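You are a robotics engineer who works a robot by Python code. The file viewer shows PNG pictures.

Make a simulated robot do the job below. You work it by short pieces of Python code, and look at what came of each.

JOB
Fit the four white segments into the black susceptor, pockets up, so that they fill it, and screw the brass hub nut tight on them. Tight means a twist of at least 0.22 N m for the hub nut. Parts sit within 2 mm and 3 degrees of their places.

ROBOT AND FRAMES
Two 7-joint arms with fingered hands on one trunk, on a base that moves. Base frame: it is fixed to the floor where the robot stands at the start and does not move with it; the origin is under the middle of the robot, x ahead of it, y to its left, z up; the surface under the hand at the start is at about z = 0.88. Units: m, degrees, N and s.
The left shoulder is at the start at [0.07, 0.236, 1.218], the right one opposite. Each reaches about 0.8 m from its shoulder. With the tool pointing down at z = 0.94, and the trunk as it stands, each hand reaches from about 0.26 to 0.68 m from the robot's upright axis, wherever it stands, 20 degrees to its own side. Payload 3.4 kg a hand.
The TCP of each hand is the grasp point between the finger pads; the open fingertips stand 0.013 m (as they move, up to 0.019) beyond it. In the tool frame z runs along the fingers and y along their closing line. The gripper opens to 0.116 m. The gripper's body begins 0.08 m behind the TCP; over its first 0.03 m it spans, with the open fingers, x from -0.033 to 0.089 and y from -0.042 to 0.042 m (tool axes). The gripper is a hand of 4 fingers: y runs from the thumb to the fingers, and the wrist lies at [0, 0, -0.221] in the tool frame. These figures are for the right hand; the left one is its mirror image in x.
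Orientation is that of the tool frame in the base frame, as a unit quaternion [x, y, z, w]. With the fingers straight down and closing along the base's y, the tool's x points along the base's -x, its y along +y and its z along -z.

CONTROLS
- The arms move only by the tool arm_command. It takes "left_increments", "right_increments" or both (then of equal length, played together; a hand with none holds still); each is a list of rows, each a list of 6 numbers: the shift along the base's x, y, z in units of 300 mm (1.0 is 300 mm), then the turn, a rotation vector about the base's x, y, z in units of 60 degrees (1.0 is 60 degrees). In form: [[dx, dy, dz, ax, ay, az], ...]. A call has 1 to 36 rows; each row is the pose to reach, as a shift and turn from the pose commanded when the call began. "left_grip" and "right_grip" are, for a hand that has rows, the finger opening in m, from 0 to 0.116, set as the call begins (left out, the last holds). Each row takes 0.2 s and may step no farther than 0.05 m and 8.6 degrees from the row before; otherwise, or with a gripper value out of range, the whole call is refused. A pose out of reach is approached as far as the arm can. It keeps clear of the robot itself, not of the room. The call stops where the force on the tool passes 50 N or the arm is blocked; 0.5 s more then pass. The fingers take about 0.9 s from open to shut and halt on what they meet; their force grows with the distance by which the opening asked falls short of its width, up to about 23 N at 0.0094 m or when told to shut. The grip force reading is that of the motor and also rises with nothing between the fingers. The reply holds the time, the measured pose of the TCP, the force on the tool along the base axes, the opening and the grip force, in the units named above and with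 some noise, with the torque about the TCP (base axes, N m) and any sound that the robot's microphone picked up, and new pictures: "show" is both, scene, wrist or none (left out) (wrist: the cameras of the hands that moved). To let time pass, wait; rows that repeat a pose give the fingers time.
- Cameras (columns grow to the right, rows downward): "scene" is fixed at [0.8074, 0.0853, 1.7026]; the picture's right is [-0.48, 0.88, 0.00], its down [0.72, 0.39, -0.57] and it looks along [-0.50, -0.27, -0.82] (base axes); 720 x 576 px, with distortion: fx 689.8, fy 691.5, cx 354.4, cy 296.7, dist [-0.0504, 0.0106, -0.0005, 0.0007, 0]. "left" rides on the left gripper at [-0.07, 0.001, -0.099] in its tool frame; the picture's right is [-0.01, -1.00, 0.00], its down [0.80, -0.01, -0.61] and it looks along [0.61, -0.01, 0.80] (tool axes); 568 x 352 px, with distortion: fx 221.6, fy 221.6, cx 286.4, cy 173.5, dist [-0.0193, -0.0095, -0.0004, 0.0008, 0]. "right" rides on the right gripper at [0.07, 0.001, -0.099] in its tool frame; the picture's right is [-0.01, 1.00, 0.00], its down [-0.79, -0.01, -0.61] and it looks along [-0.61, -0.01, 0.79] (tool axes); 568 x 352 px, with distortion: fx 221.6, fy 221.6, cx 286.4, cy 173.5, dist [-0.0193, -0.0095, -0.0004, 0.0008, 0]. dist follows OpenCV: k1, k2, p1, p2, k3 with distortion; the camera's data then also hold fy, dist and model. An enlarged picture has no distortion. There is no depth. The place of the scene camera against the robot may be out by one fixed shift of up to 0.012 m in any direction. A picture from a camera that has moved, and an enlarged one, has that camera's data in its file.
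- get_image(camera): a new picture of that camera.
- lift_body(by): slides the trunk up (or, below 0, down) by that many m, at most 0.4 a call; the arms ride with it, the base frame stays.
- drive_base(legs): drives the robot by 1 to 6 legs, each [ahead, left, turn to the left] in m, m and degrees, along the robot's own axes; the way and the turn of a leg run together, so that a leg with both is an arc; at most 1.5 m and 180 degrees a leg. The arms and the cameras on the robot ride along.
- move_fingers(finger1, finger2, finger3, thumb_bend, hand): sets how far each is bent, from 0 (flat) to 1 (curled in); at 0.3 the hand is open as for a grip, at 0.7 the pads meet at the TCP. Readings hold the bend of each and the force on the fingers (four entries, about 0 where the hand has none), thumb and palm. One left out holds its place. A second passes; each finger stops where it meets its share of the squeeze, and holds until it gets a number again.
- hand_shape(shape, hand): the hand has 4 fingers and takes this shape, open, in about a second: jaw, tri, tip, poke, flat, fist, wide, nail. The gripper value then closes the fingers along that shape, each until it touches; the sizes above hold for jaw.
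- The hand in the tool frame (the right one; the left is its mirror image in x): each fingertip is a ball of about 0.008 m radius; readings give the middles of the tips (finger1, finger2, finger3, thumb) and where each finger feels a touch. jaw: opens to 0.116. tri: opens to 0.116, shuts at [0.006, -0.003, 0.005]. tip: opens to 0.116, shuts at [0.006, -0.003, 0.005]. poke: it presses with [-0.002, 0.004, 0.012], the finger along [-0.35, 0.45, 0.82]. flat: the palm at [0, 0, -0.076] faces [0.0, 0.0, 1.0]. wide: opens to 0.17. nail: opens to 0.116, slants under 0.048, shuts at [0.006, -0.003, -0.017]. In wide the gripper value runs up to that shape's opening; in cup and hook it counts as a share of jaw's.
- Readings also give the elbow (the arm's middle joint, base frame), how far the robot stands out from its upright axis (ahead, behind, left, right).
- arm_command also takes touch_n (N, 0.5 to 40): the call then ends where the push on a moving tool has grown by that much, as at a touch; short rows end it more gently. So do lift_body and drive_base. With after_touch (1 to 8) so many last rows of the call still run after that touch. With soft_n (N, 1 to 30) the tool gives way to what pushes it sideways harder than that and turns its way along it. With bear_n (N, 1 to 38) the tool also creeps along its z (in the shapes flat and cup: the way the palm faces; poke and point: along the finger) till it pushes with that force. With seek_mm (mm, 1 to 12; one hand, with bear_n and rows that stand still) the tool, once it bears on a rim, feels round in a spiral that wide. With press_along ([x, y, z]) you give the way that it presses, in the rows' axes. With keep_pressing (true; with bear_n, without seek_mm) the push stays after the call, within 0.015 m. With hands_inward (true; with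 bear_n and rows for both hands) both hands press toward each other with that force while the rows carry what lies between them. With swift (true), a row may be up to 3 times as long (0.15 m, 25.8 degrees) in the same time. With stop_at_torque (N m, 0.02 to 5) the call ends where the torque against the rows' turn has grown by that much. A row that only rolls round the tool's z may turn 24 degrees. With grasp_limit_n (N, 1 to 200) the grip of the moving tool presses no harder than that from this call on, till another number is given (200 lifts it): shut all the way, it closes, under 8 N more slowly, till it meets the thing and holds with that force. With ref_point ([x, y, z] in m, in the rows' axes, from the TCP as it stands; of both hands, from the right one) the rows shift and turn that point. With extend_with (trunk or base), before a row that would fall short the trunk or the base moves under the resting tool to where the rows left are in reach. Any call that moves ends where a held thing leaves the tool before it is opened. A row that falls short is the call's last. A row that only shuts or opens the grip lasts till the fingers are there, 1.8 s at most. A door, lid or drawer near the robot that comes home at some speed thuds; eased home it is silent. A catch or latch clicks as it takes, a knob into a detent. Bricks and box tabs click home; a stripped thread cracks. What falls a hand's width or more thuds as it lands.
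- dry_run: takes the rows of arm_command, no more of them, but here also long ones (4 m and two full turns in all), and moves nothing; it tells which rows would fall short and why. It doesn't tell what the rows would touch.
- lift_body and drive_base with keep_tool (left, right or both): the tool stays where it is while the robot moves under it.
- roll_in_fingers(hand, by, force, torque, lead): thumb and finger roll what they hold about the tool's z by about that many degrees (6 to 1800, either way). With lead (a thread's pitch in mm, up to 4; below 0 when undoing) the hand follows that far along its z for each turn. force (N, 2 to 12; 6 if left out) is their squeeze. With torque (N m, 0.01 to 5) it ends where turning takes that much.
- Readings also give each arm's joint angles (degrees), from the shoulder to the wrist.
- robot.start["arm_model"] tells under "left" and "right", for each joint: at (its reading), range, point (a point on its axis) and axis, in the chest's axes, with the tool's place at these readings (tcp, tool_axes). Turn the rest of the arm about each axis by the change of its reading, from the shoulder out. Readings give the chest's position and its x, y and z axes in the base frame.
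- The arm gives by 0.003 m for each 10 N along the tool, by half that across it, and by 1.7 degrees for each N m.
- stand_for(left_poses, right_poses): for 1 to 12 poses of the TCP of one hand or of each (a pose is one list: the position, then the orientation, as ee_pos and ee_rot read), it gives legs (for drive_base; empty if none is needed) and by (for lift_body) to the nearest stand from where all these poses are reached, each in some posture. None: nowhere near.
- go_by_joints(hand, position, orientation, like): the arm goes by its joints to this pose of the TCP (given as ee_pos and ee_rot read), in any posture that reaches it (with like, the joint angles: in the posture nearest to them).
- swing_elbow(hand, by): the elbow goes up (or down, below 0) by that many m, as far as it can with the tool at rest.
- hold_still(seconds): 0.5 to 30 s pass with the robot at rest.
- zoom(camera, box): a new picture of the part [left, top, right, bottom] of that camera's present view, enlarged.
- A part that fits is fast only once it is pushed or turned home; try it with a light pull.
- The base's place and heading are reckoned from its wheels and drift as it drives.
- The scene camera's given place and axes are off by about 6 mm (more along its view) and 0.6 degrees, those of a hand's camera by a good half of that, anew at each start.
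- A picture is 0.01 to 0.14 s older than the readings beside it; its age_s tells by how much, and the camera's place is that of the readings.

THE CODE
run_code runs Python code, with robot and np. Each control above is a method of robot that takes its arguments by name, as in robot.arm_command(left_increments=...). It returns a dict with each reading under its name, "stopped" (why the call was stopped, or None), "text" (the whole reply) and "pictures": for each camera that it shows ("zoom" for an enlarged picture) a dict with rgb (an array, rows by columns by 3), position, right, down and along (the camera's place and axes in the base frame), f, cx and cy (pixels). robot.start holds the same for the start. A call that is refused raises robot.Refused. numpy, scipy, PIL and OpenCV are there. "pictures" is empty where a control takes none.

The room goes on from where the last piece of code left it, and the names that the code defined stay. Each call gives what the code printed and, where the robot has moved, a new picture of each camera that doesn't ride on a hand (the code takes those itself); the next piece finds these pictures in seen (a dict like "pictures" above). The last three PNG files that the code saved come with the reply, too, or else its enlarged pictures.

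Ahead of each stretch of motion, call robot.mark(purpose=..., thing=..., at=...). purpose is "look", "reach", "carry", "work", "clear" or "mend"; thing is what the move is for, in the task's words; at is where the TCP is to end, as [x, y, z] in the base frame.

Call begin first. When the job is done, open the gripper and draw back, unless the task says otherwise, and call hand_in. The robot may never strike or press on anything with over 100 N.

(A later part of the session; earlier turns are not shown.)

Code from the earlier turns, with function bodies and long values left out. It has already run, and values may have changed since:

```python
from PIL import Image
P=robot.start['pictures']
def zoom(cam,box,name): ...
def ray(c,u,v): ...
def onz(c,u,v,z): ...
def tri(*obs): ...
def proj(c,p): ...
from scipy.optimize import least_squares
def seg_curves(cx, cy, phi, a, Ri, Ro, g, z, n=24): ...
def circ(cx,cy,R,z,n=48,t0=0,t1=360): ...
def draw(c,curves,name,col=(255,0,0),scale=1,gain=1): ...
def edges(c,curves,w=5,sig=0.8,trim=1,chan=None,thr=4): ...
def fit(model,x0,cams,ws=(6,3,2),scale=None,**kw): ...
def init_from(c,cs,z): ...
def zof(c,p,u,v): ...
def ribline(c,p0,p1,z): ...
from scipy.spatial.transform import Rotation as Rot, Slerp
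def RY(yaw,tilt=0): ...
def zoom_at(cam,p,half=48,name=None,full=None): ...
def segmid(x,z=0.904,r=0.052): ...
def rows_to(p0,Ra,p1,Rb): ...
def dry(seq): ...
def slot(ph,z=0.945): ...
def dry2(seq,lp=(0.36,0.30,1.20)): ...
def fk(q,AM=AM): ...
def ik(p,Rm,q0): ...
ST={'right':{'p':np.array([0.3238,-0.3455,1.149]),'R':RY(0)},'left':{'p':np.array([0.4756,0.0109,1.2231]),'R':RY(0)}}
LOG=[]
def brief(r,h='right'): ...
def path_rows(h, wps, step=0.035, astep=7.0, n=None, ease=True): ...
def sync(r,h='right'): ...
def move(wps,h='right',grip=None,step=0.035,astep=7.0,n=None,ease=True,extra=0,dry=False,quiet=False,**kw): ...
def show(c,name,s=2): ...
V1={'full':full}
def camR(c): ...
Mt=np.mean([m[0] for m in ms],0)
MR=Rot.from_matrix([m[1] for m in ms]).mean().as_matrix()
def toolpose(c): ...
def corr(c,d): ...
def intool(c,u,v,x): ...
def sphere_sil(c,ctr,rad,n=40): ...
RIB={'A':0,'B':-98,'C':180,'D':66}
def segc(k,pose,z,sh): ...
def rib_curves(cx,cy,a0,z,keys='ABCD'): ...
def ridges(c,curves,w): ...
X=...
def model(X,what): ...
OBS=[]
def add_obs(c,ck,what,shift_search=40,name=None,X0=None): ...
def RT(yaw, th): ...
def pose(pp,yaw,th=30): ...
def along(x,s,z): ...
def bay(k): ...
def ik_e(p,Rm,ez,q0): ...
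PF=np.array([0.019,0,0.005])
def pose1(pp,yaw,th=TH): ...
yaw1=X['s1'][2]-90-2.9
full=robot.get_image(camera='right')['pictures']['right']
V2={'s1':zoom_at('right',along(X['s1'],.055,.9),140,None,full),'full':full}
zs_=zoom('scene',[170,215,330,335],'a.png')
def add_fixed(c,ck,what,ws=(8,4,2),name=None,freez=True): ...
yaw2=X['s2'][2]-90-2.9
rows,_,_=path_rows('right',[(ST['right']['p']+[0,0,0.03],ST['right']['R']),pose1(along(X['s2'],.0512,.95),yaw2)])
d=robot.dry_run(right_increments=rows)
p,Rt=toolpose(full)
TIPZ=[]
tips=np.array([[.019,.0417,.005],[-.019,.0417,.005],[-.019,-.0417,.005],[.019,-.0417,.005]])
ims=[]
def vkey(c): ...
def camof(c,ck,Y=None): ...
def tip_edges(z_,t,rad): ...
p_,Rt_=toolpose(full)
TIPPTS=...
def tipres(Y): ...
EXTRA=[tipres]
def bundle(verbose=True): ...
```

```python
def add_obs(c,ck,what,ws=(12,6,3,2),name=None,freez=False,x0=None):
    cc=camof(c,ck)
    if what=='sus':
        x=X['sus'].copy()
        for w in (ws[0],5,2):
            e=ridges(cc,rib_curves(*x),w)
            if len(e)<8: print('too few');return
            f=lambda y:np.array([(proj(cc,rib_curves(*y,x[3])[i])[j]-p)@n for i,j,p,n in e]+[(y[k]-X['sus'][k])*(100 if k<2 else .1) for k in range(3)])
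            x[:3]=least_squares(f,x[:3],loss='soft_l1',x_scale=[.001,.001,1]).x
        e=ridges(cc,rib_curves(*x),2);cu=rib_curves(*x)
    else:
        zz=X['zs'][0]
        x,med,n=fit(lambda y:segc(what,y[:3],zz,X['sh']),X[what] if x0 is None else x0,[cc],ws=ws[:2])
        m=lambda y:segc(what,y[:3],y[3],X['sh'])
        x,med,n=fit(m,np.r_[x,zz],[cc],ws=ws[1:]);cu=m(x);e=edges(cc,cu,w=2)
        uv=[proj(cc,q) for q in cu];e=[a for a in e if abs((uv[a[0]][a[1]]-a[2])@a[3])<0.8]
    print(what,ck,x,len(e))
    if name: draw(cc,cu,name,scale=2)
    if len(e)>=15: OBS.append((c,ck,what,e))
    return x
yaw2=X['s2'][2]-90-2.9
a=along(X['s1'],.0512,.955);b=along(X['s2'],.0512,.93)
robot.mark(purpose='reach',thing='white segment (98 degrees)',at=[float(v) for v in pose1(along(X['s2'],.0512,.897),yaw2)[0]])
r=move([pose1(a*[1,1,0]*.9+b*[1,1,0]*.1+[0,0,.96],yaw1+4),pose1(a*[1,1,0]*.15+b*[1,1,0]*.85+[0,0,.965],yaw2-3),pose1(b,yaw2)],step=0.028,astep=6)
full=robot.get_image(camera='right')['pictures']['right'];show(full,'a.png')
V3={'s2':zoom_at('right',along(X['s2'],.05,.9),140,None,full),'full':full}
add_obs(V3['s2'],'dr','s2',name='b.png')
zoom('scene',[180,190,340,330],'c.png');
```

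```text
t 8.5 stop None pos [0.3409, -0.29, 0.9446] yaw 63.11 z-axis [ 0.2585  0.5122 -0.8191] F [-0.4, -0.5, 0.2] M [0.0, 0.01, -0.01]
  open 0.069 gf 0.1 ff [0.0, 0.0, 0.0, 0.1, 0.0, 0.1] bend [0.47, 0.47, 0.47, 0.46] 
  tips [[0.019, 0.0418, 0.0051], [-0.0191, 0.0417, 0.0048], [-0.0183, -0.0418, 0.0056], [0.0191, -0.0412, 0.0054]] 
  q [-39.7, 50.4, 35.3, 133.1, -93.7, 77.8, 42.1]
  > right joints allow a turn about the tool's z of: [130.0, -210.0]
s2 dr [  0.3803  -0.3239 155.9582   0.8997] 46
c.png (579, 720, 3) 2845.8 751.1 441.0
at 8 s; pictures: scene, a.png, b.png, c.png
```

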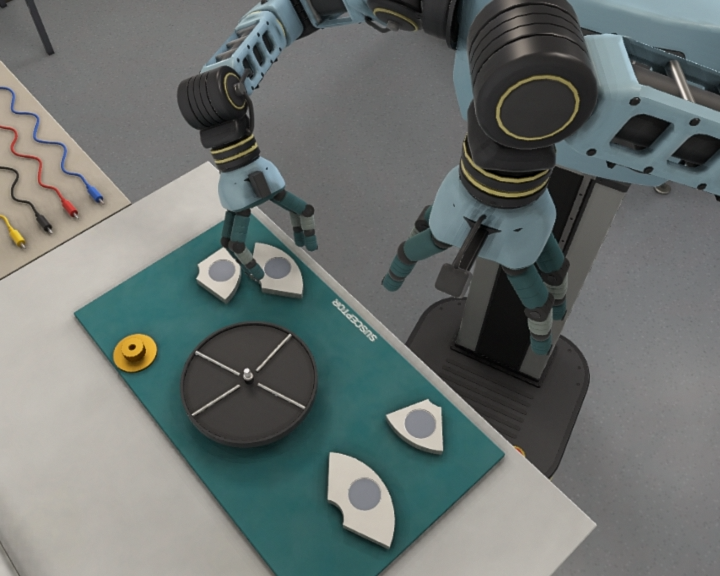

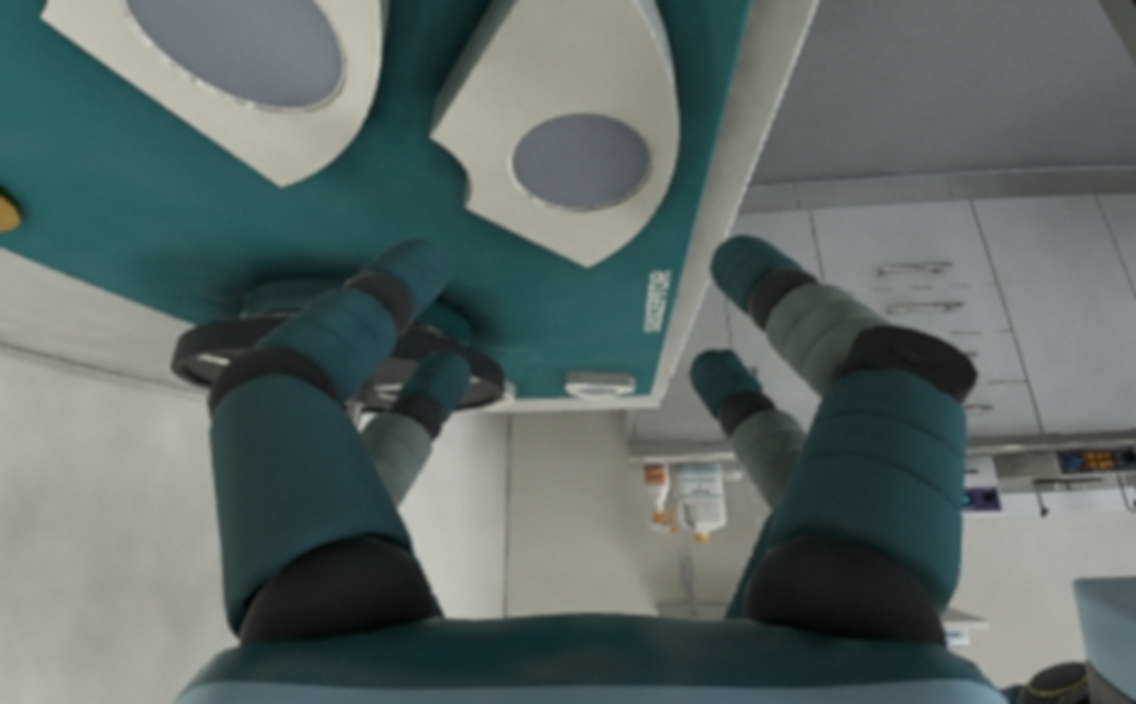

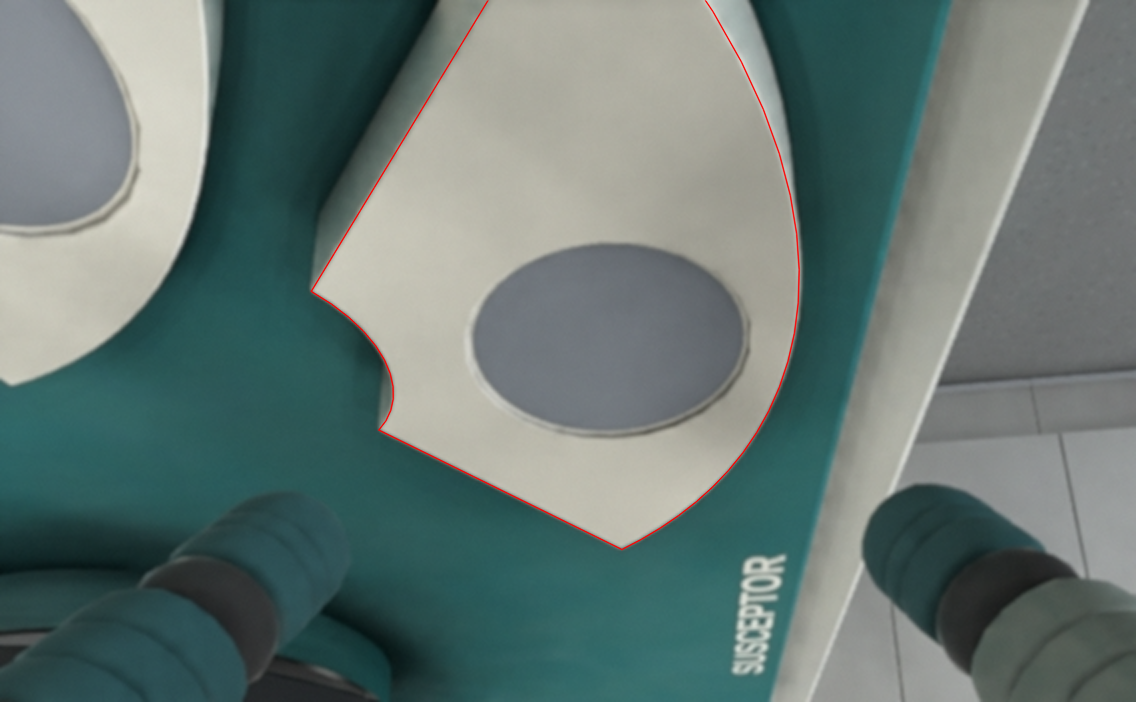

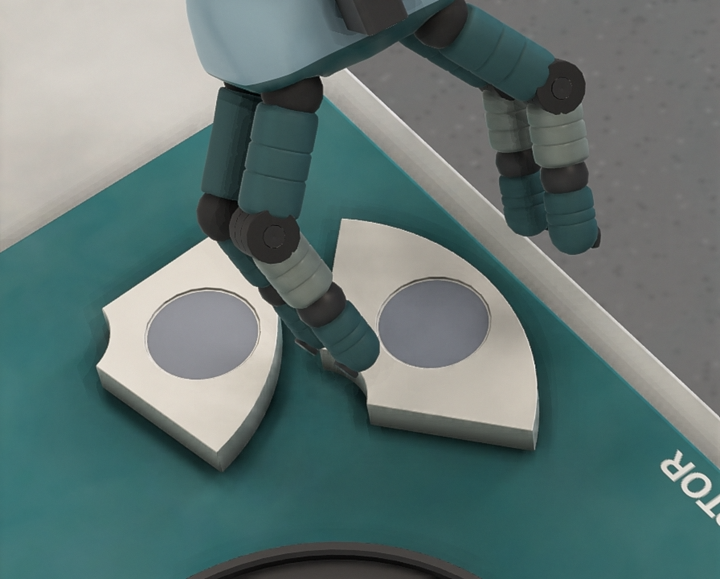

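```python
xl=np.array([0.3803,-0.3239,155.96])
yaw2=xl[2]-92.9
tg=pose1(along(xl,.0513,.8968),yaw2)
r=move([tg],step=0.008,touch_n=3)
full=robot.get_image(camera='right')['pictures']['right']
z_=zoom_at('right',along(xl,.05,.9),150,None,full)
cc=corr(z_,X['dr']);x,med,n=fit(lambda y:segc('s2',y[:3],y[3],X['sh']),np.r_[xl,.8997],[cc],ws=(8,4,2));print(x,med,n)
p,Rt=toolpose(full);print('pinch',p+Rt@PF,'target',along(x,.0513,x[3]))
draw(cc,segc('s2',x[:3],x[3],X['sh']),'a.png',scale=2)
zoom('scene',[210,210,330,310],'b.png');
```

```text
t 10.3 stop None pos [0.3386, -0.2914, 0.9121] yaw 63.01 z-axis [ 0.259   0.5122 -0.8189] F [-1.8, -0.1, 0.7] M [-0.01, -0.04, 0.01]
  open 0.069 gf 0.0 ff [0.0, 0.1, 0.0, 0.1, 0.5, 0.0] bend [0.47, 0.47, 0.47, 0.46] 
  tips [[0.019, 0.0418, 0.0051], [-0.0191, 0.0417, 0.0048], [-0.0183, -0.0418, 0.0056], [0.0191, -0.0412, 0.0054]] 
  q [-40.8, 48.9, 30.7, 130.4, -96.9, 74.0, 38.2]
  > right_touch: [-, -, -, [0.0224, -0.0459, 0.013]]
  > right joints allow a turn about the tool's z of: [150.0, -210.0]
[  0.3816  -0.324  155.8611   0.8996] 0.18474716105514422 55
pinch [ 0.3302 -0.3045  0.8969] target [ 0.3348 -0.303   0.8996]
b.png (579, 720, 3) 3991.9 849.8 501.7
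at 10 s; pictures: scene, a.png, b.png
```

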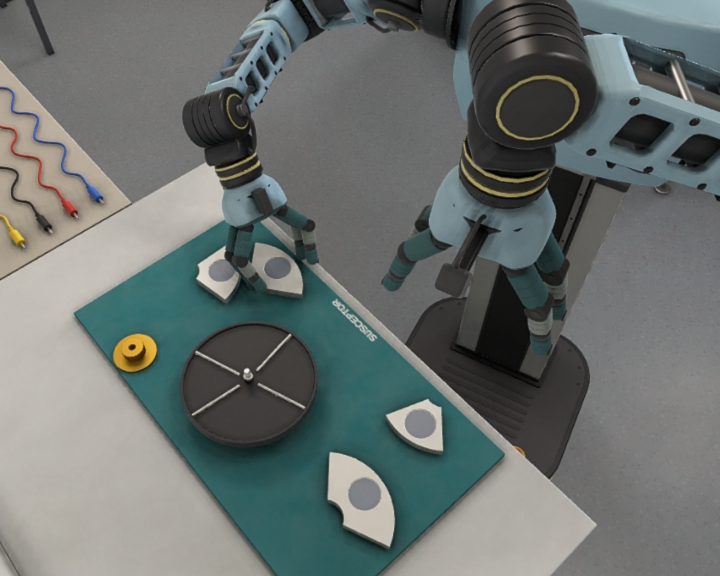

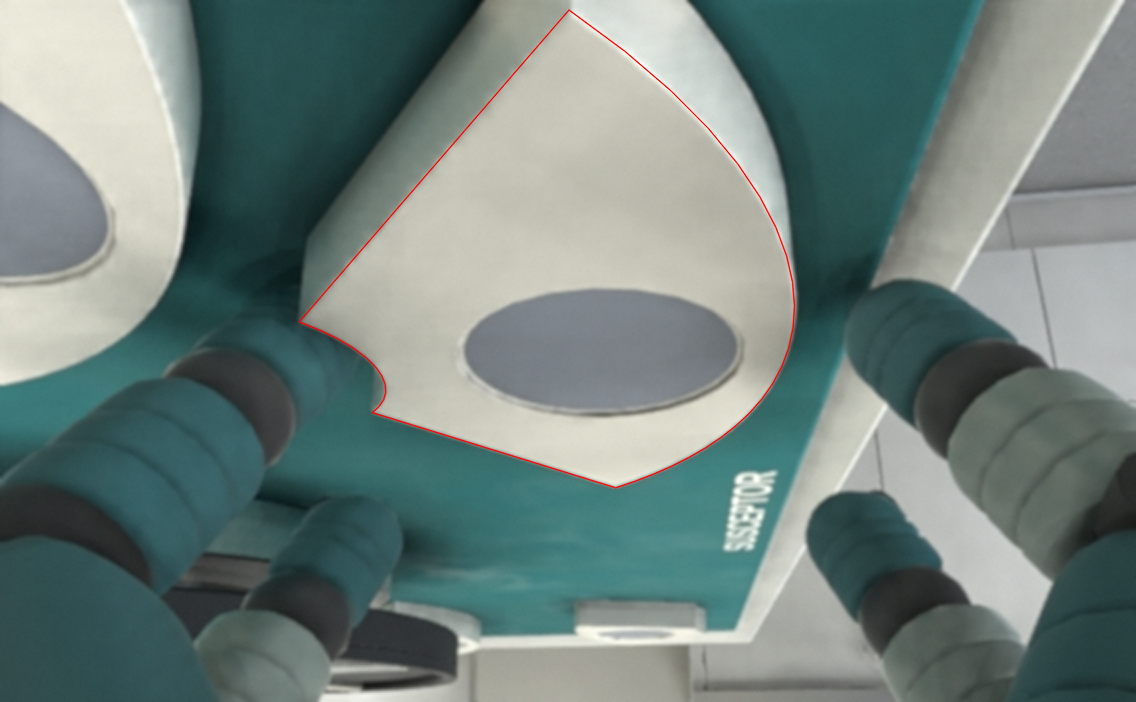

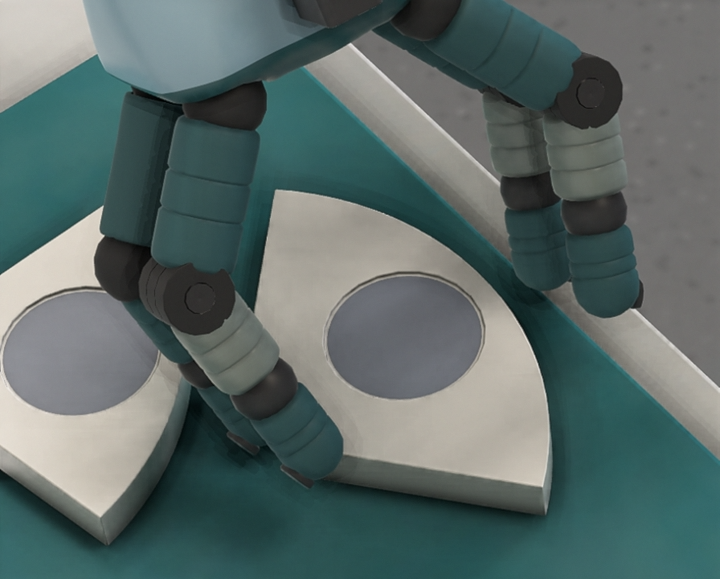

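```python
views=[(P['right'],robot.start),(V1['full'],LOG[0]),(V2['full'],LOG[1]),(V3['full'],LOG[2]),(full,LOG[3])]
for c,rr in views:
    Rt=Rot.from_quat(rr['right_ee_rot']).as_matrix();dv=c['position']-np.array(rr['right_ee_pos'])
    print('tool',Rt.T@dv,'base resid',dv-Rt@np.array([.07,.001,-.099]),'rot',np.degrees(Rot.from_matrix(MR.T@Rt.T@camR(c)).as_rotvec()))
for i in range(3):
    g=robot.get_image(camera='right');print(g['pictures']['right']['position'],g.get('right_ee_pos'))
print(Mt)
```

```text
tool [ 0.0701 -0.001  -0.097 ] base resid [-0.0001 -0.002  -0.002 ] rot [-0.0964  0.009  -0.0111]
tool [ 0.0702  0.0002 -0.0976] base resid [ 0.0002 -0.0008 -0.0014] rot [ 0.1335 -0.0613 -0.0075]
tool [ 0.0722  0.0017 -0.0998] base resid [-0.0024 -0.0004 -0.0006] rot [0.1066 0.0639 0.0863]
tool [ 0.0724  0.0025 -0.0999] base resid [-0.0024 -0.0015 -0.0006] rot [ 0.1327 -0.0643  0.0631]
tool [ 0.0722  0.0008 -0.0987] base resid [-0.0006 -0.0016 -0.0015] rot [0.1427 0.0129 0.0745]
[ 0.2854 -0.3943  0.9515] None
[ 0.2854 -0.3943  0.9515] None
[ 0.2854 -0.3943  0.9515] None
[ 0.0701 -0.0007 -0.0972]
at 10 s; pictures: none, as the robot has not moved
```

```python
def look(k,x0,name='a.png',ws=(8,4,2),half=150,full=None):
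    full=full or robot.get_image(camera='right')['pictures']['right']
    z_=zoom_at('right',along(x0,.05,x0[3]),half,None,full)
    cc=corr(z_,X['dr']);x,med,n=fit(lambda y:segc(k,y[:3],y[3],X['sh']),x0,[cc],ws=ws)
    p,Rt=toolpose(full);pin=p+Rt@PF;dv=pin-along(x,0,x[3]);ph=np.radians(x[2])
    print(k,x,'med %.2f n %d'%(med,n),'pinch in segment s,t,z mm',np.round(1000*np.array([dv[0]*np.cos(ph)+dv[1]*np.sin(ph),-dv[0]*np.sin(ph)+dv[1]*np.cos(ph),dv[2]]),1))
    if name: draw(cc,segc(k,x[:3],x[3],X['sh']),name,scale=2)
    return x,pin,full
def shift(d,dyaw=0,about=None,**kw):
    Rz=Rot.from_euler('z',dyaw,degrees=True).as_matrix();p=ST['right']['p'];Rm=ST['right']['R']
    c=p+Rm@PF if about is None else about
    return move([(c+Rz@(p-c)+np.array(d),Rz@Rm)],**kw)
r=shift([0.0043,0.0013,0.0004],n=1,quiet=True)
r=shift([0,0,0],n=1,grip=0.046,grasp_limit_n=10)
x,pin,full=look('s2',x)
```

```text
t 12.7 stop None pos [0.3421, -0.2901, 0.9128] yaw 63.08 z-axis [ 0.2595  0.5107 -0.8197] F [-0.2, -1.1, 0.5] M [0.01, 0.04, 0.01]
  open 0.0479 gf 2.9 ff [5.7, 0.1, 0.0, 0.0, 5.8, 0.0] bend [0.51, 0.61, 0.61, 0.51] 
  tips [[0.0194, 0.0354, 0.0052], [-0.0186, 0.0219, 0.0034], [-0.0183, -0.0217, 0.003], [0.0195, -0.0341, 0.0036]] 
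  q [-39.7, 49.7, 29.7, 129.9, -96.9, 73.7, 38.7]
  > right_touch: [[0.0191, 0.0295, 0.0048], -, -, [0.019, -0.0279, 0.0042]]
  > right joints allow a turn about the tool's z of: [130.0, -210.0]
s2 [  0.3818  -0.3238 156.0745   0.8997] med 0.14 n 56 pinch in segment s,t,z mm [50.9  0.7 -2.8]
at 13 s; pictures: scene, a.png
```

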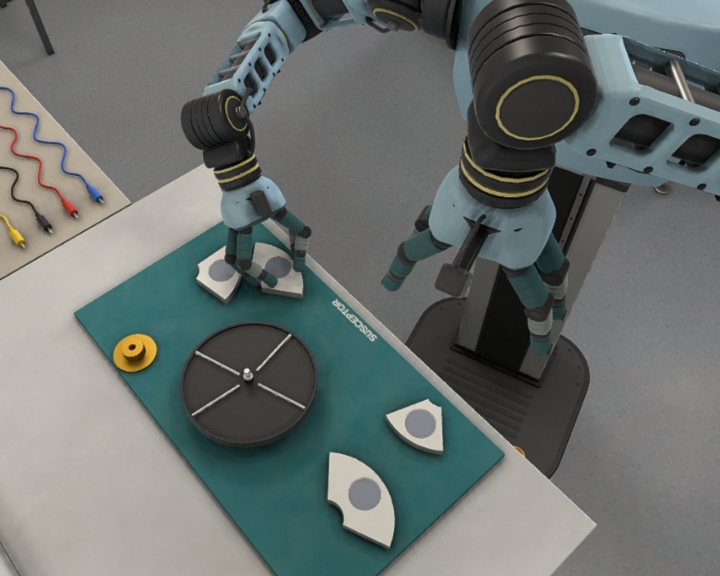

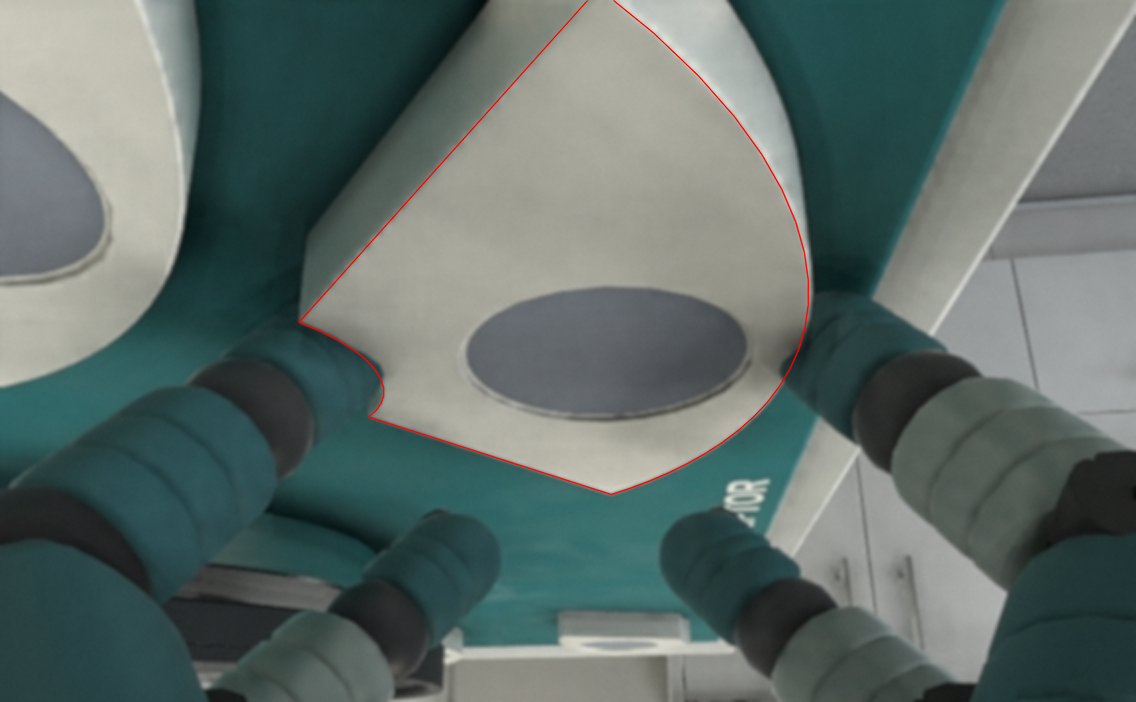

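```python
def seg3(k,y):  # x,y,phi,z,roll,pitch about the pinch middle
    cu=segc(k,y[:3],y[3],X['sh']);c=along(y,.0513,y[3]);ph=np.radians(y[2])
    Rm=Rot.from_rotvec(np.radians(y[4])*np.array([np.cos(ph),np.sin(ph),0])+np.radians(y[5])*np.array([-np.sin(ph),np.cos(ph),0])).as_matrix()
    return [(q-c)@Rm.T+c for q in cu]
def inhand_save(x,full):
    p,Rt=toolpose(full);ph=np.radians(x[2])
    return (Rt.T@(along(x,0,x[3])-p),Rt.T@np.array([np.cos(ph),np.sin(ph),0]))
def look6(k,IH,name='a.png',ws=(10,5,3,2)):
    full=robot.get_image(camera='right')['pictures']['right'];p,Rt=toolpose(full)
    c=p+Rt@IH[0];d=Rt@IH[1];x0=np.array([c[0],c[1],np.degrees(np.arctan2(d[1],d[0])),c[2],0,0])
    z_=zoom_at('right',along(x0,.05,x0[3]),150,None,full);cc=corr(z_,X['dr'])
    x,med,n=fit(lambda y:seg3(k,y),x0,[cc],ws=ws)
    print(k,'expected',x0,'\n   found',x,'med %.2f n %d'%(med,n))
    if name: draw(cc,seg3(k,x),name,scale=2)
    return x,full
IH=inhand_save(x,full)
b2=bay('s2')
robot.mark(purpose='carry',thing='white segment (98 degrees)',at=[float(v) for v in pose1(along(b2,.0513,.938),b2[2]-92.9)[0]])
r=shift([0,0,0.05],step=0.015)
x,full=look6('s2',IH)
```

```text
t 14.1 stop None pos [0.3435, -0.2911, 0.9632] yaw 63.01 z-axis [ 0.259   0.5122 -0.8189] F [0.2, 0.0, -2.2] M [0.07, -0.01, -0.01]
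  open 0.0478 gf 4.9 ff [6.2, 0.0, 0.1, 0.0, 5.9, 0.1] bend [0.51, 0.59, 0.59, 0.52] 
  tips [[0.0192, 0.0355, 0.0054], [-0.02, 0.024, 0.0038], [-0.0199, -0.0239, 0.0039], [0.0194, -0.0338, 0.0039]] 
  q [-38.1, 51.4, 37.2, 133.8, -91.7, 80.1, 44.1]
  > right_touch: [[0.0187, 0.0305, 0.0051], -, -, [0.0188, -0.0292, 0.0038]]
  > right joints allow a turn about the tool's z of: [130.0, -210.0]
s2 expected [  0.3835  -0.3233 155.9645   0.9517   0.       0.    ] 
   found [  0.3833  -0.3231 155.668    0.9513  -0.0294   0.1512] med 0.13 n 47
at 14 s; pictures: scene, a.png
```

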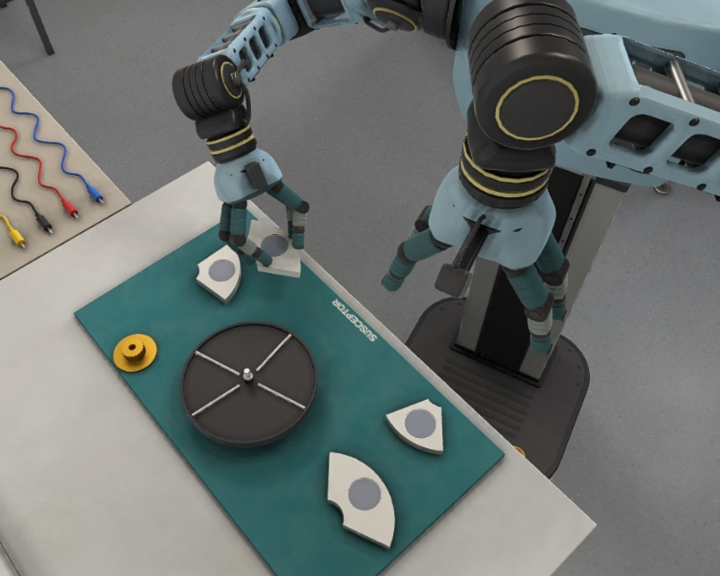

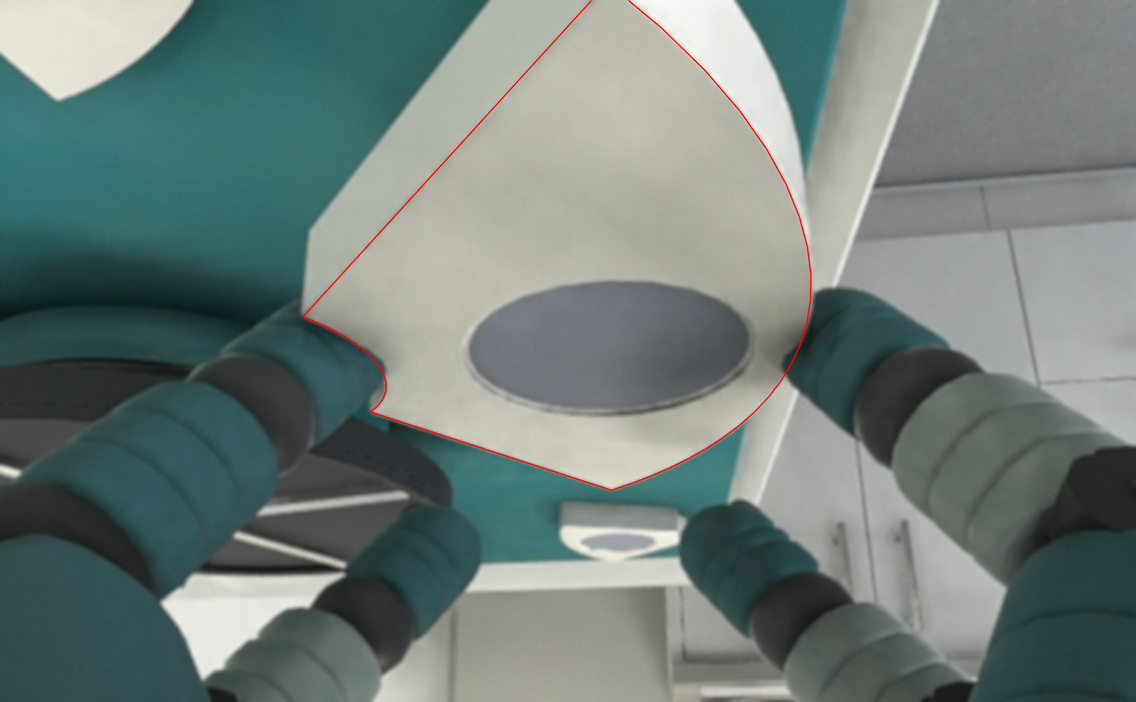

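```python
IH=inhand_save(x,full)
def pinch_now(): return ST['right']['p']+ST['right']['R']@PF
def yaw_now(): 
    q=ST['right']['R'];return np.degrees(np.arctan2(q[1,1],q[0,1]))-90
a=pinch_now();b=along(b2,.0523,.958);yb=b2[2]-92.7
W=[pose1(a*.85+b*.15+[0,0,.035],yaw2+8),pose1(a*.12+b*.88+[0,0,.035],yb-5),pose1(b+[0,0,.02],yb),pose1(b,yb)]
move(W,dry=True)
r=move(W,step=0.024,astep=6)
x,full=look6('s2',IH,name='b.png')
show(full,'a.png')
zoom('scene',[170,290,330,450],'c.png');
```

```text
12 every row is in reach
t 17.7 stop None pos [0.467, -0.2497, 0.973] yaw -232.53 z-axis [-0.3542  0.4578 -0.8155] F [-0.1, 0.4, -1.0] M [-0.01, 0.01, 0.02]
  open 0.0487 gf 5.0 ff [5.3, 0.0, 0.0, 0.1, 5.2, 0.0] bend [0.51, 0.58, 0.58, 0.52] 
  tips [[0.0192, 0.0355, 0.0054], [-0.0191, 0.0255, 0.0041], [-0.0189, -0.0264, 0.0037], [0.0188, -0.035, 0.0052]] 
  q [-65.3, 137.2, 36.5, 76.4, -27.1, 77.7, -32.0]
  > right_touch: [[0.0198, 0.0297, 0.0041], -, -, [0.0196, -0.0289, 0.0051]]
  > right joints allow a turn about the tool's z of: [210.0, -140.0]
s2 expected [   0.5126   -0.2294 -139.9081    0.9594    0.        0.    ] 
   found [   0.5128   -0.2299 -140.0151    0.959    -0.2719    0.2647] med 0.11 n 57
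c.png (579, 720, 3) 2484.7 738.3 24.0
at 18 s; pictures: scene, b.png, a.png, c.png
```

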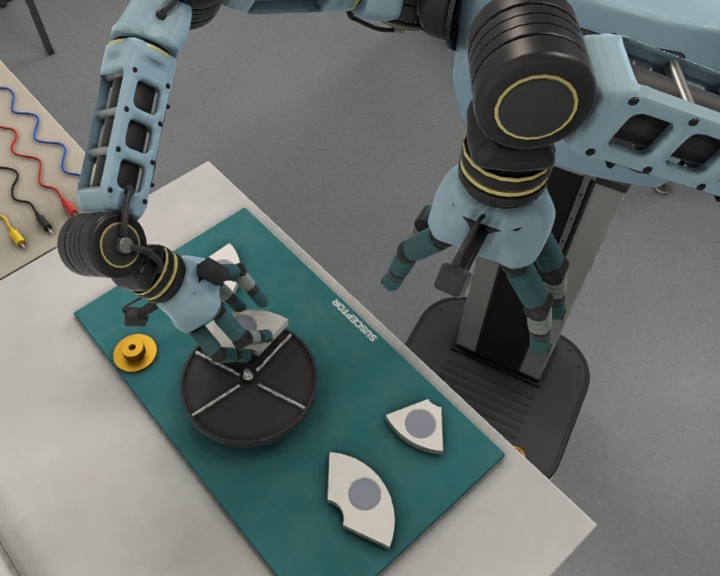

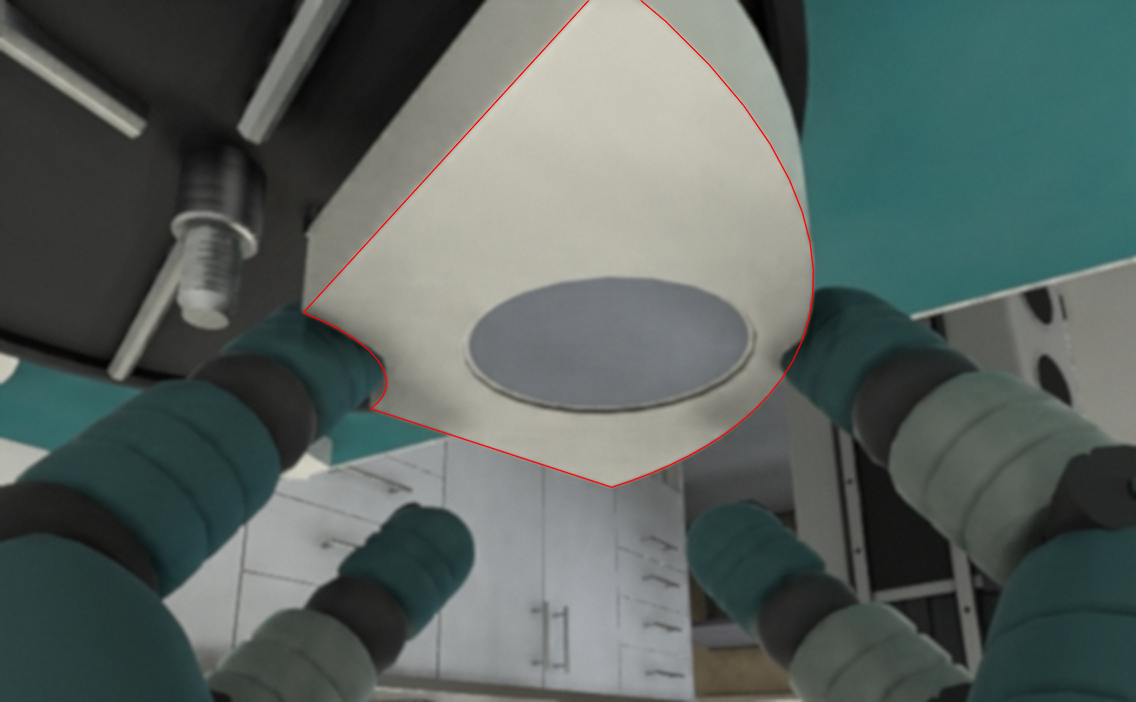

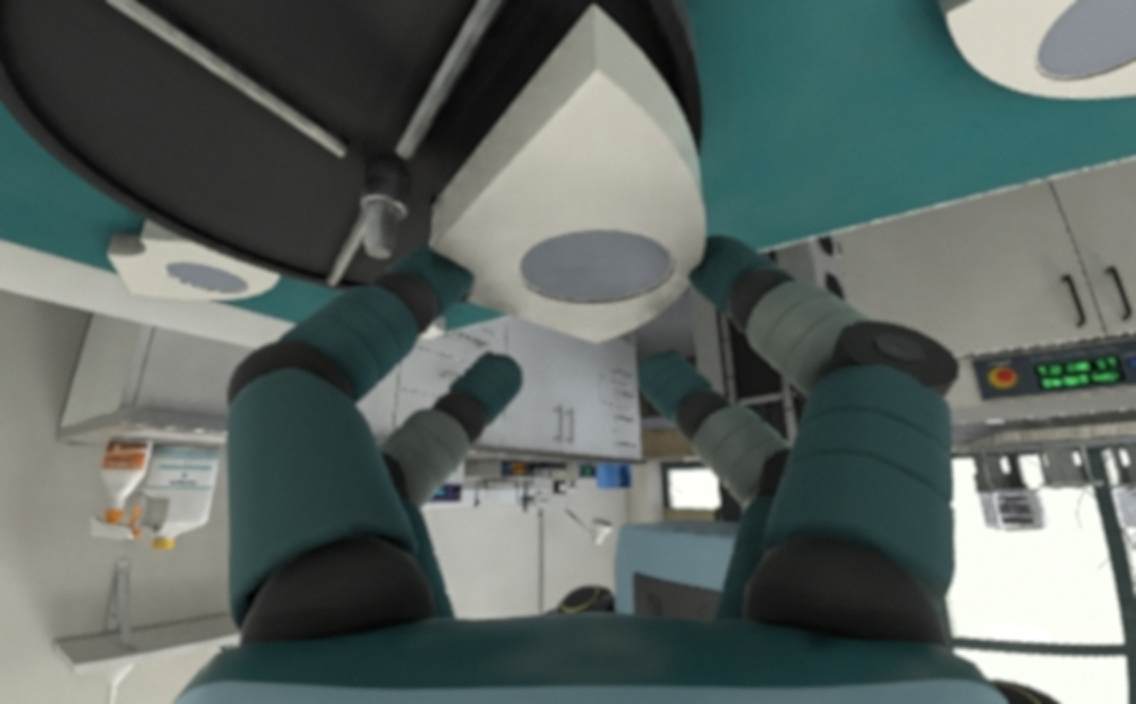

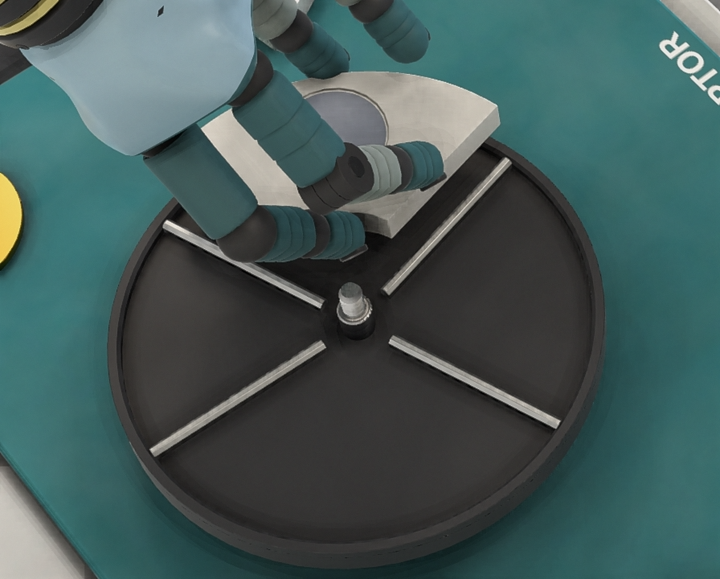

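```python
def hubcurves(y):
    return rib_curves(*y)+[circ(y[0],y[1],.006,y[3]+.0077),circ(y[0],y[1],.003,y[3]+.023),circ(y[0],y[1],.006,y[3]-.003),circ(y[0],y[1],.087,y[3]+.001,n=120),circ(y[0],y[1],.0817,y[3]-.003,n=120)]
zh=zoom('right',[40,0,290,155],'t.png');cc=corr(zh,X['dr'])
def fit_sus(ccs,x0,keys='ABCD',freez=False,ws=(14,5,2)):
    y=np.array(x0,float)
    for w in ws:
        E=[ridges(cc,rib_curves(*y,keys),w) for cc in ccs]
        def f(v):
            cu=rib_curves(*v,keys)
            return np.array([(proj(cc,cu[i][j])-p)@n for cc,e in zip(ccs,E) for i,j,p,n in e]+[(v[k]-x0[k])*[50,50,.1,1e4 if not freez else 500][k] for k in range(4)])
        s=least_squares(f,y,loss='soft_l1',x_scale=[.001,.001,1,.001]);y=s.x
    print('sus',y,'n',[np.bincount([a[0] for a in e],minlength=len(keys)) for e in E],'med',np.median(np.abs(s.fun)))
    return y
ys=fit_sus([cc],X['sus']+[0,-.002,0,0],'ACD')
draw(cc,hubcurves(ys),'a.png',scale=2,gain=1.6)
qn=np.array(r['right_joint angles']);print(r['right_elbow'],r['chest position'])
for dz in (0,-0.02):
    q=qn.copy()
    for ez in (1.30,1.32,1.34,1.36,1.38):
        q,e,el=ik_e(ST['right']['p']+[0,0,dz],ST['right']['R'],ez,q);print(dz,ez,np.round(q),round(e,1),el)
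```

```text
t.png (351, 568, 3) 450.9 557.0 388.6
sus [  0.5168  -0.2294 -90.4458   0.9298] n [array([11,  7,  5])] med 0.06440935149222854
[0.2729, -0.409, 1.2879] [0.0042, -0.0014, 1.2202]
0 1.3 [-62. 142.  28.  75. -20.  76. -37.] 0.0 [ 0.2804 -0.3942  1.3   ]
0 1.32 [-60. 147.  20.  75. -11.  75. -42.] 0.0 [ 0.2864 -0.377   1.3144]
0 1.34 [-59. 147.  20.  76. -11.  75. -42.] 0.2 [ 0.2863 -0.3771  1.3147]
0 1.36 [-59. 147.  20.  76. -11.  75. -42.] 0.4 [ 0.2861 -0.3771  1.315 ]
0 1.38 [-59. 147.  20.  76. -11.  75. -42.] 0.6 [ 0.2859 -0.3771  1.3153]
-0.02 1.3 [-63. 146.  22.  74. -13.  73. -42.] 0.0 [ 0.2904 -0.3799  1.3   ]
-0.02 1.32 [-63. 147.  21.  74. -12.  73. -43.] 0.2 [ 0.2915 -0.3767  1.3027]
-0.02 1.34 [-63. 147.  21.  74. -12.  73. -43.] 0.3 [ 0.2913 -0.3768  1.303 ]
-0.02 1.36 [-62. 147.  21.  75. -12.  73. -43.] 0.5 [ 0.2912 -0.3768  1.3034]
-0.02 1.38 [-62. 147.  21.  75. -12.  73. -43.] 0.7 [ 0.291  -0.3768  1.3037]
at 18 s; pictures: t.png, a.png
```

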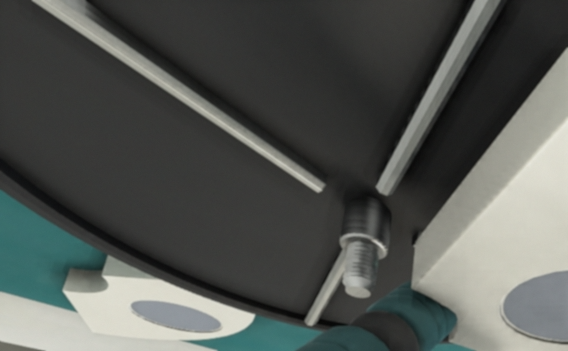

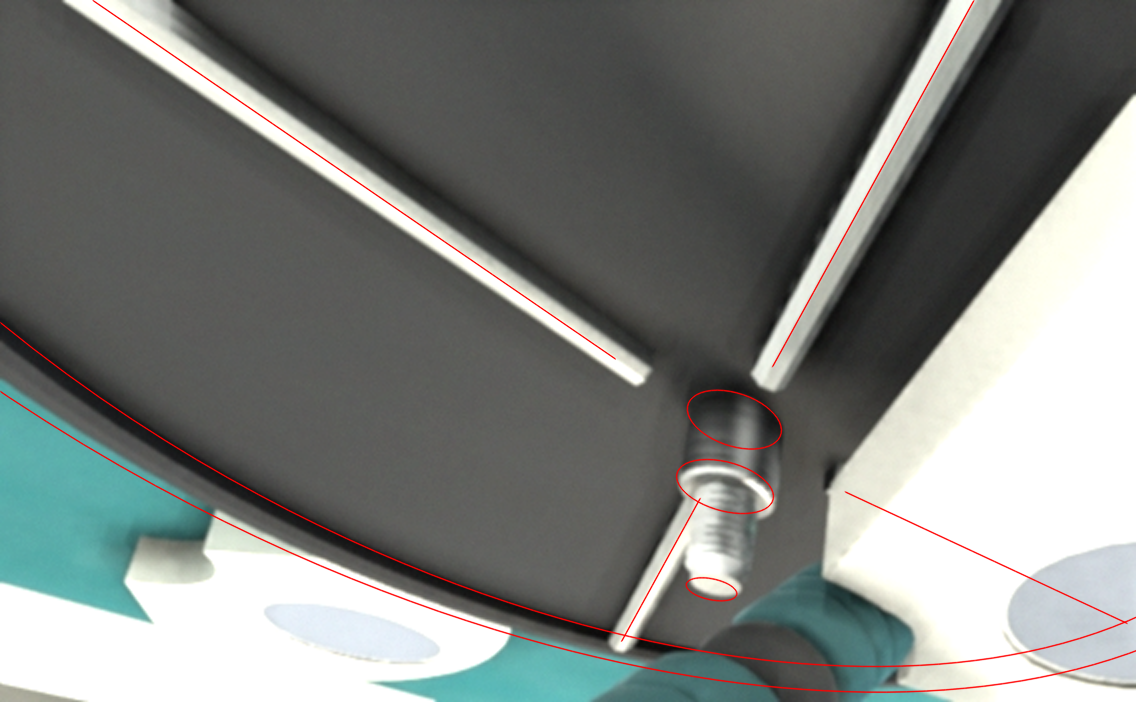

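```python
IH=inhand_save(x,full)
def bayof(k,ys): return np.array([ys[0],ys[1],ys[2]+{'s1':221,'s1b':221,'s2':311,'s3':33,'s4':123}[k]])
def place_delta(k,x,ys,top,out=0.0003):
    b=bayof(k,ys);dy=(b[2]-x[2]+180)%360-180
    d=along(b,.0513+out,top)-along(x,.0513,x[3]);print('delta mm',np.round(d*1000,1),'dyaw %.2f'%dy);return d,dy
d,dy=place_delta('s2',x,ys,ys[3]+.0175)
shift(d,dy,step=0.005,dry=True)
r=shift(d,dy,step=0.005,touch_n=3)
x,full=look6('s2',IH,name='b.png')
zh=zoom('right',[40,0,290,155],'t.png');cc=corr(zh,X['dr'])
ys=fit_sus([cc],ys,'ACD');ysf=fit_sus([cc],ys,'ACD',freez=True)
draw(cc,hubcurves(ys),'a.png',scale=2,gain=1.6)
place_delta('s2',x,ys,ys[3]+.0115)
zoom('scene',[190,300,310,400],'c.png');
```

```text
delta mm [  4.1  -0.  -11.7] dyaw 0.57
3 every row is in reach
t 19.0 stop None pos [0.4721, -0.2515, 0.9614] yaw -231.89 z-axis [-0.3584  0.4486 -0.8187] F [-0.5, -0.1, -1.3] M [0.0, 0.01, -0.03]
  open 0.0479 gf 6.5 ff [6.4, 0.0, 0.0, 0.1, 6.5, 0.1] bend [0.51, 0.6, 0.6, 0.52] 
  tips [[0.0191, 0.0352, 0.005], [-0.02, 0.0231, 0.0034], [-0.0193, -0.0233, 0.0028], [0.0188, -0.0352, 0.0041]] 
  q [-66.9, 139.3, 35.2, 74.2, -25.6, 76.8, -34.1]
  > right_touch: [[0.0192, 0.0295, 0.0046], -, -, [0.0194, -0.0293, 0.005]]
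  > right joints allow a turn about the tool's z of: [210.0, -130.0]
s2 expected [   0.5156   -0.2305 -139.6052    0.9479    0.        0.    ] 
   found [   0.516    -0.2308 -139.8096    0.9484    0.051     0.1388] med 0.10 n 55
t.png (351, 568, 3) 450.9 557.0 388.6
sus [  0.5147  -0.2306 -90.6008   0.9298] n [array([13,  4,  0])] med 0.374436081869525
sus [  0.5125  -0.2306 -93.5991   0.9298] n [array([0, 4, 0])] med 0.3058868016935841
delta mm [-1.4 -0.1 -7.2] dyaw 0.21
c.png (579, 720, 3) 3981.8 964.8 -19.1
at 19 s; pictures: scene, t.png, a.png, c.png
```

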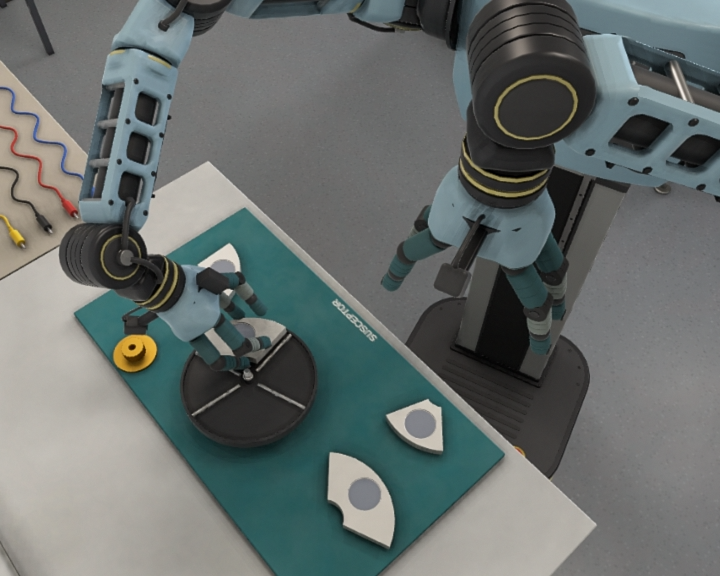

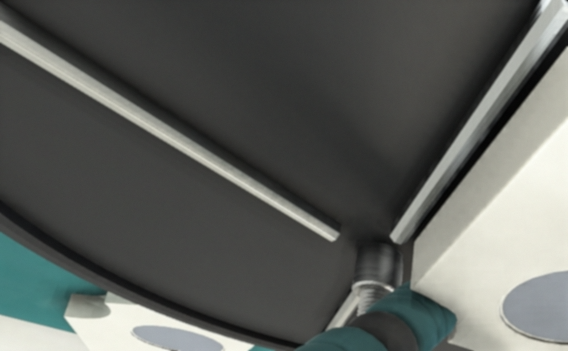

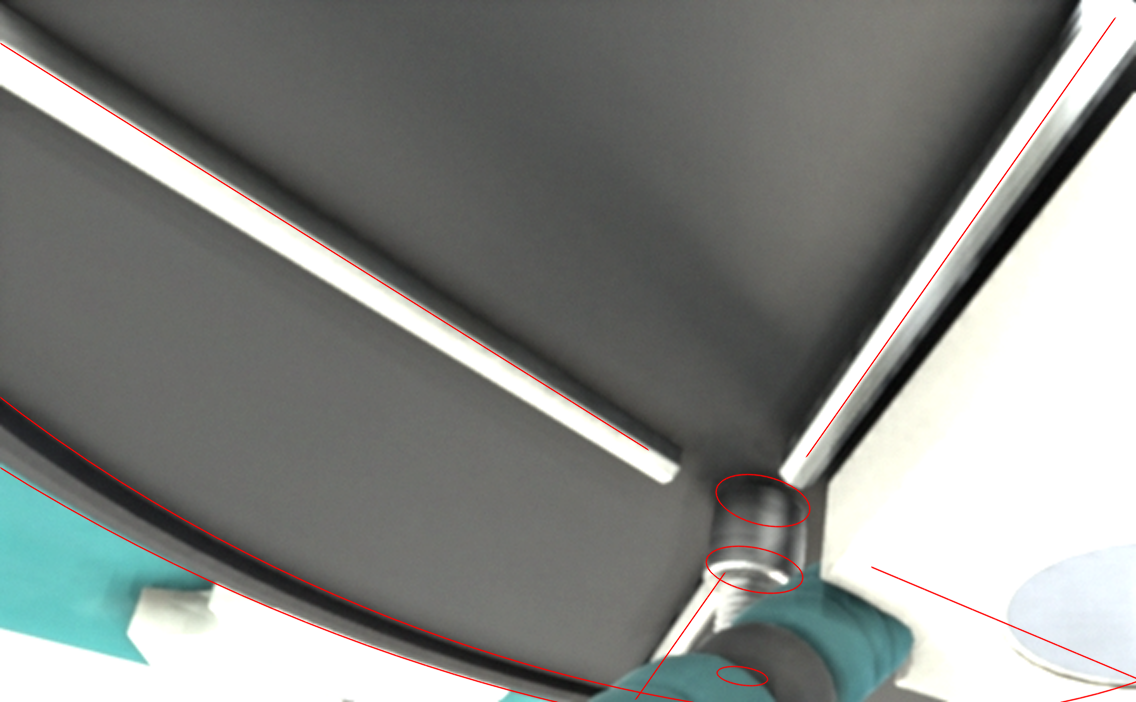

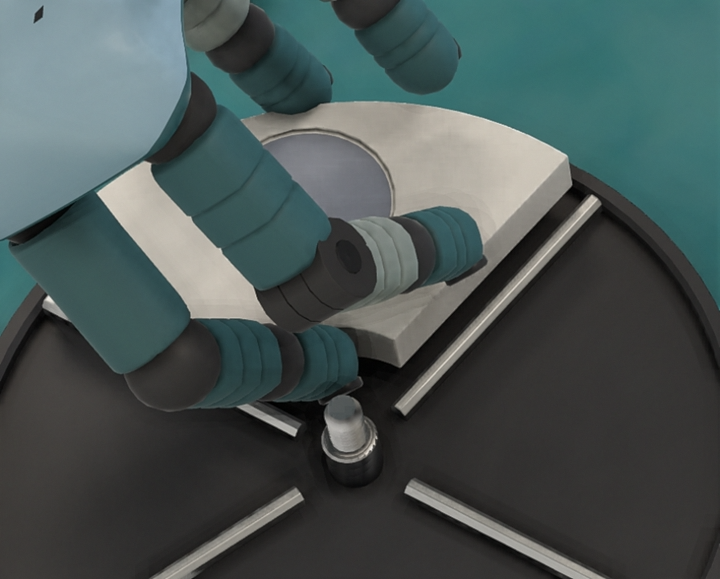

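```python
RW,RW2,RZC,RZT=0.0017,0.0005,-0.0004,0.0008
def sus_sil(cc,y,keys='ABCD',rim=True):
    cur=[];rr=np.linspace(0.016,0.079,22);o=np.array(cc['position'])
    for k in keys:
        t=np.radians(y[2]+RIB[k]);u=np.array([np.cos(t),np.sin(t),0]);n=np.array([-u[1],u[0],0]);c=np.array([y[0],y[1],y[3]])
        cs=[(-RW,RZC),(-RW2,RZT),(RW2,RZT),(RW,RZC)]
        an=[np.arctan2((c+a*n-o)@n,o[2]-c[2]-b) for a,b in cs]
        for i in (int(np.argmin(an)),int(np.argmax(an))):
            cur.append(c+cs[i][0]*n+[0,0,cs[i][1]]+rr[:,None]*u)
    if rim: cur.append(circ(y[0],y[1],.0868,y[3]+.0008,n=180))
    return cur
def stud_sil(cc,y):
    v=np.array([y[0],y[1],0])-np.array(cc['position'])*[1,1,0];n=np.array([-v[1],v[0],0])/np.linalg.norm(v);c=np.array([y[0],y[1],y[3]])
    return [c+s*rad*n+np.linspace(a,b,8)[:,None]*np.array([0,0,1]) for s in(-1,1) for rad,a,b in((.006,-.003,.0077),(.004,.008,.021))]
y0=np.array([0.5168,-0.2294,-90.4458,0.9298])
draw(cc,sus_sil(cc,y0,'ACD')+stud_sil(cc,y0)+hubcurves(y0)[4:7],'a.png',scale=2,gain=1.2)
zsn=robot.zoom(camera='scene',box=[190,300,310,400])['pictures']['zoom'];cs=corr(zsn,X['ds'])
off=X['sus']-y0
xs_=x.copy();xs_[:3]+=off[:3]
draw(cs,sus_sil(cs,X['sus'])+seg3('s2',xs_)+[q-[0,0,.012] for q in seg3('s2',xs_)],'b.png',scale=2,gain=1.2)
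```

```text
at 19 s; pictures: a.png, b.png
```

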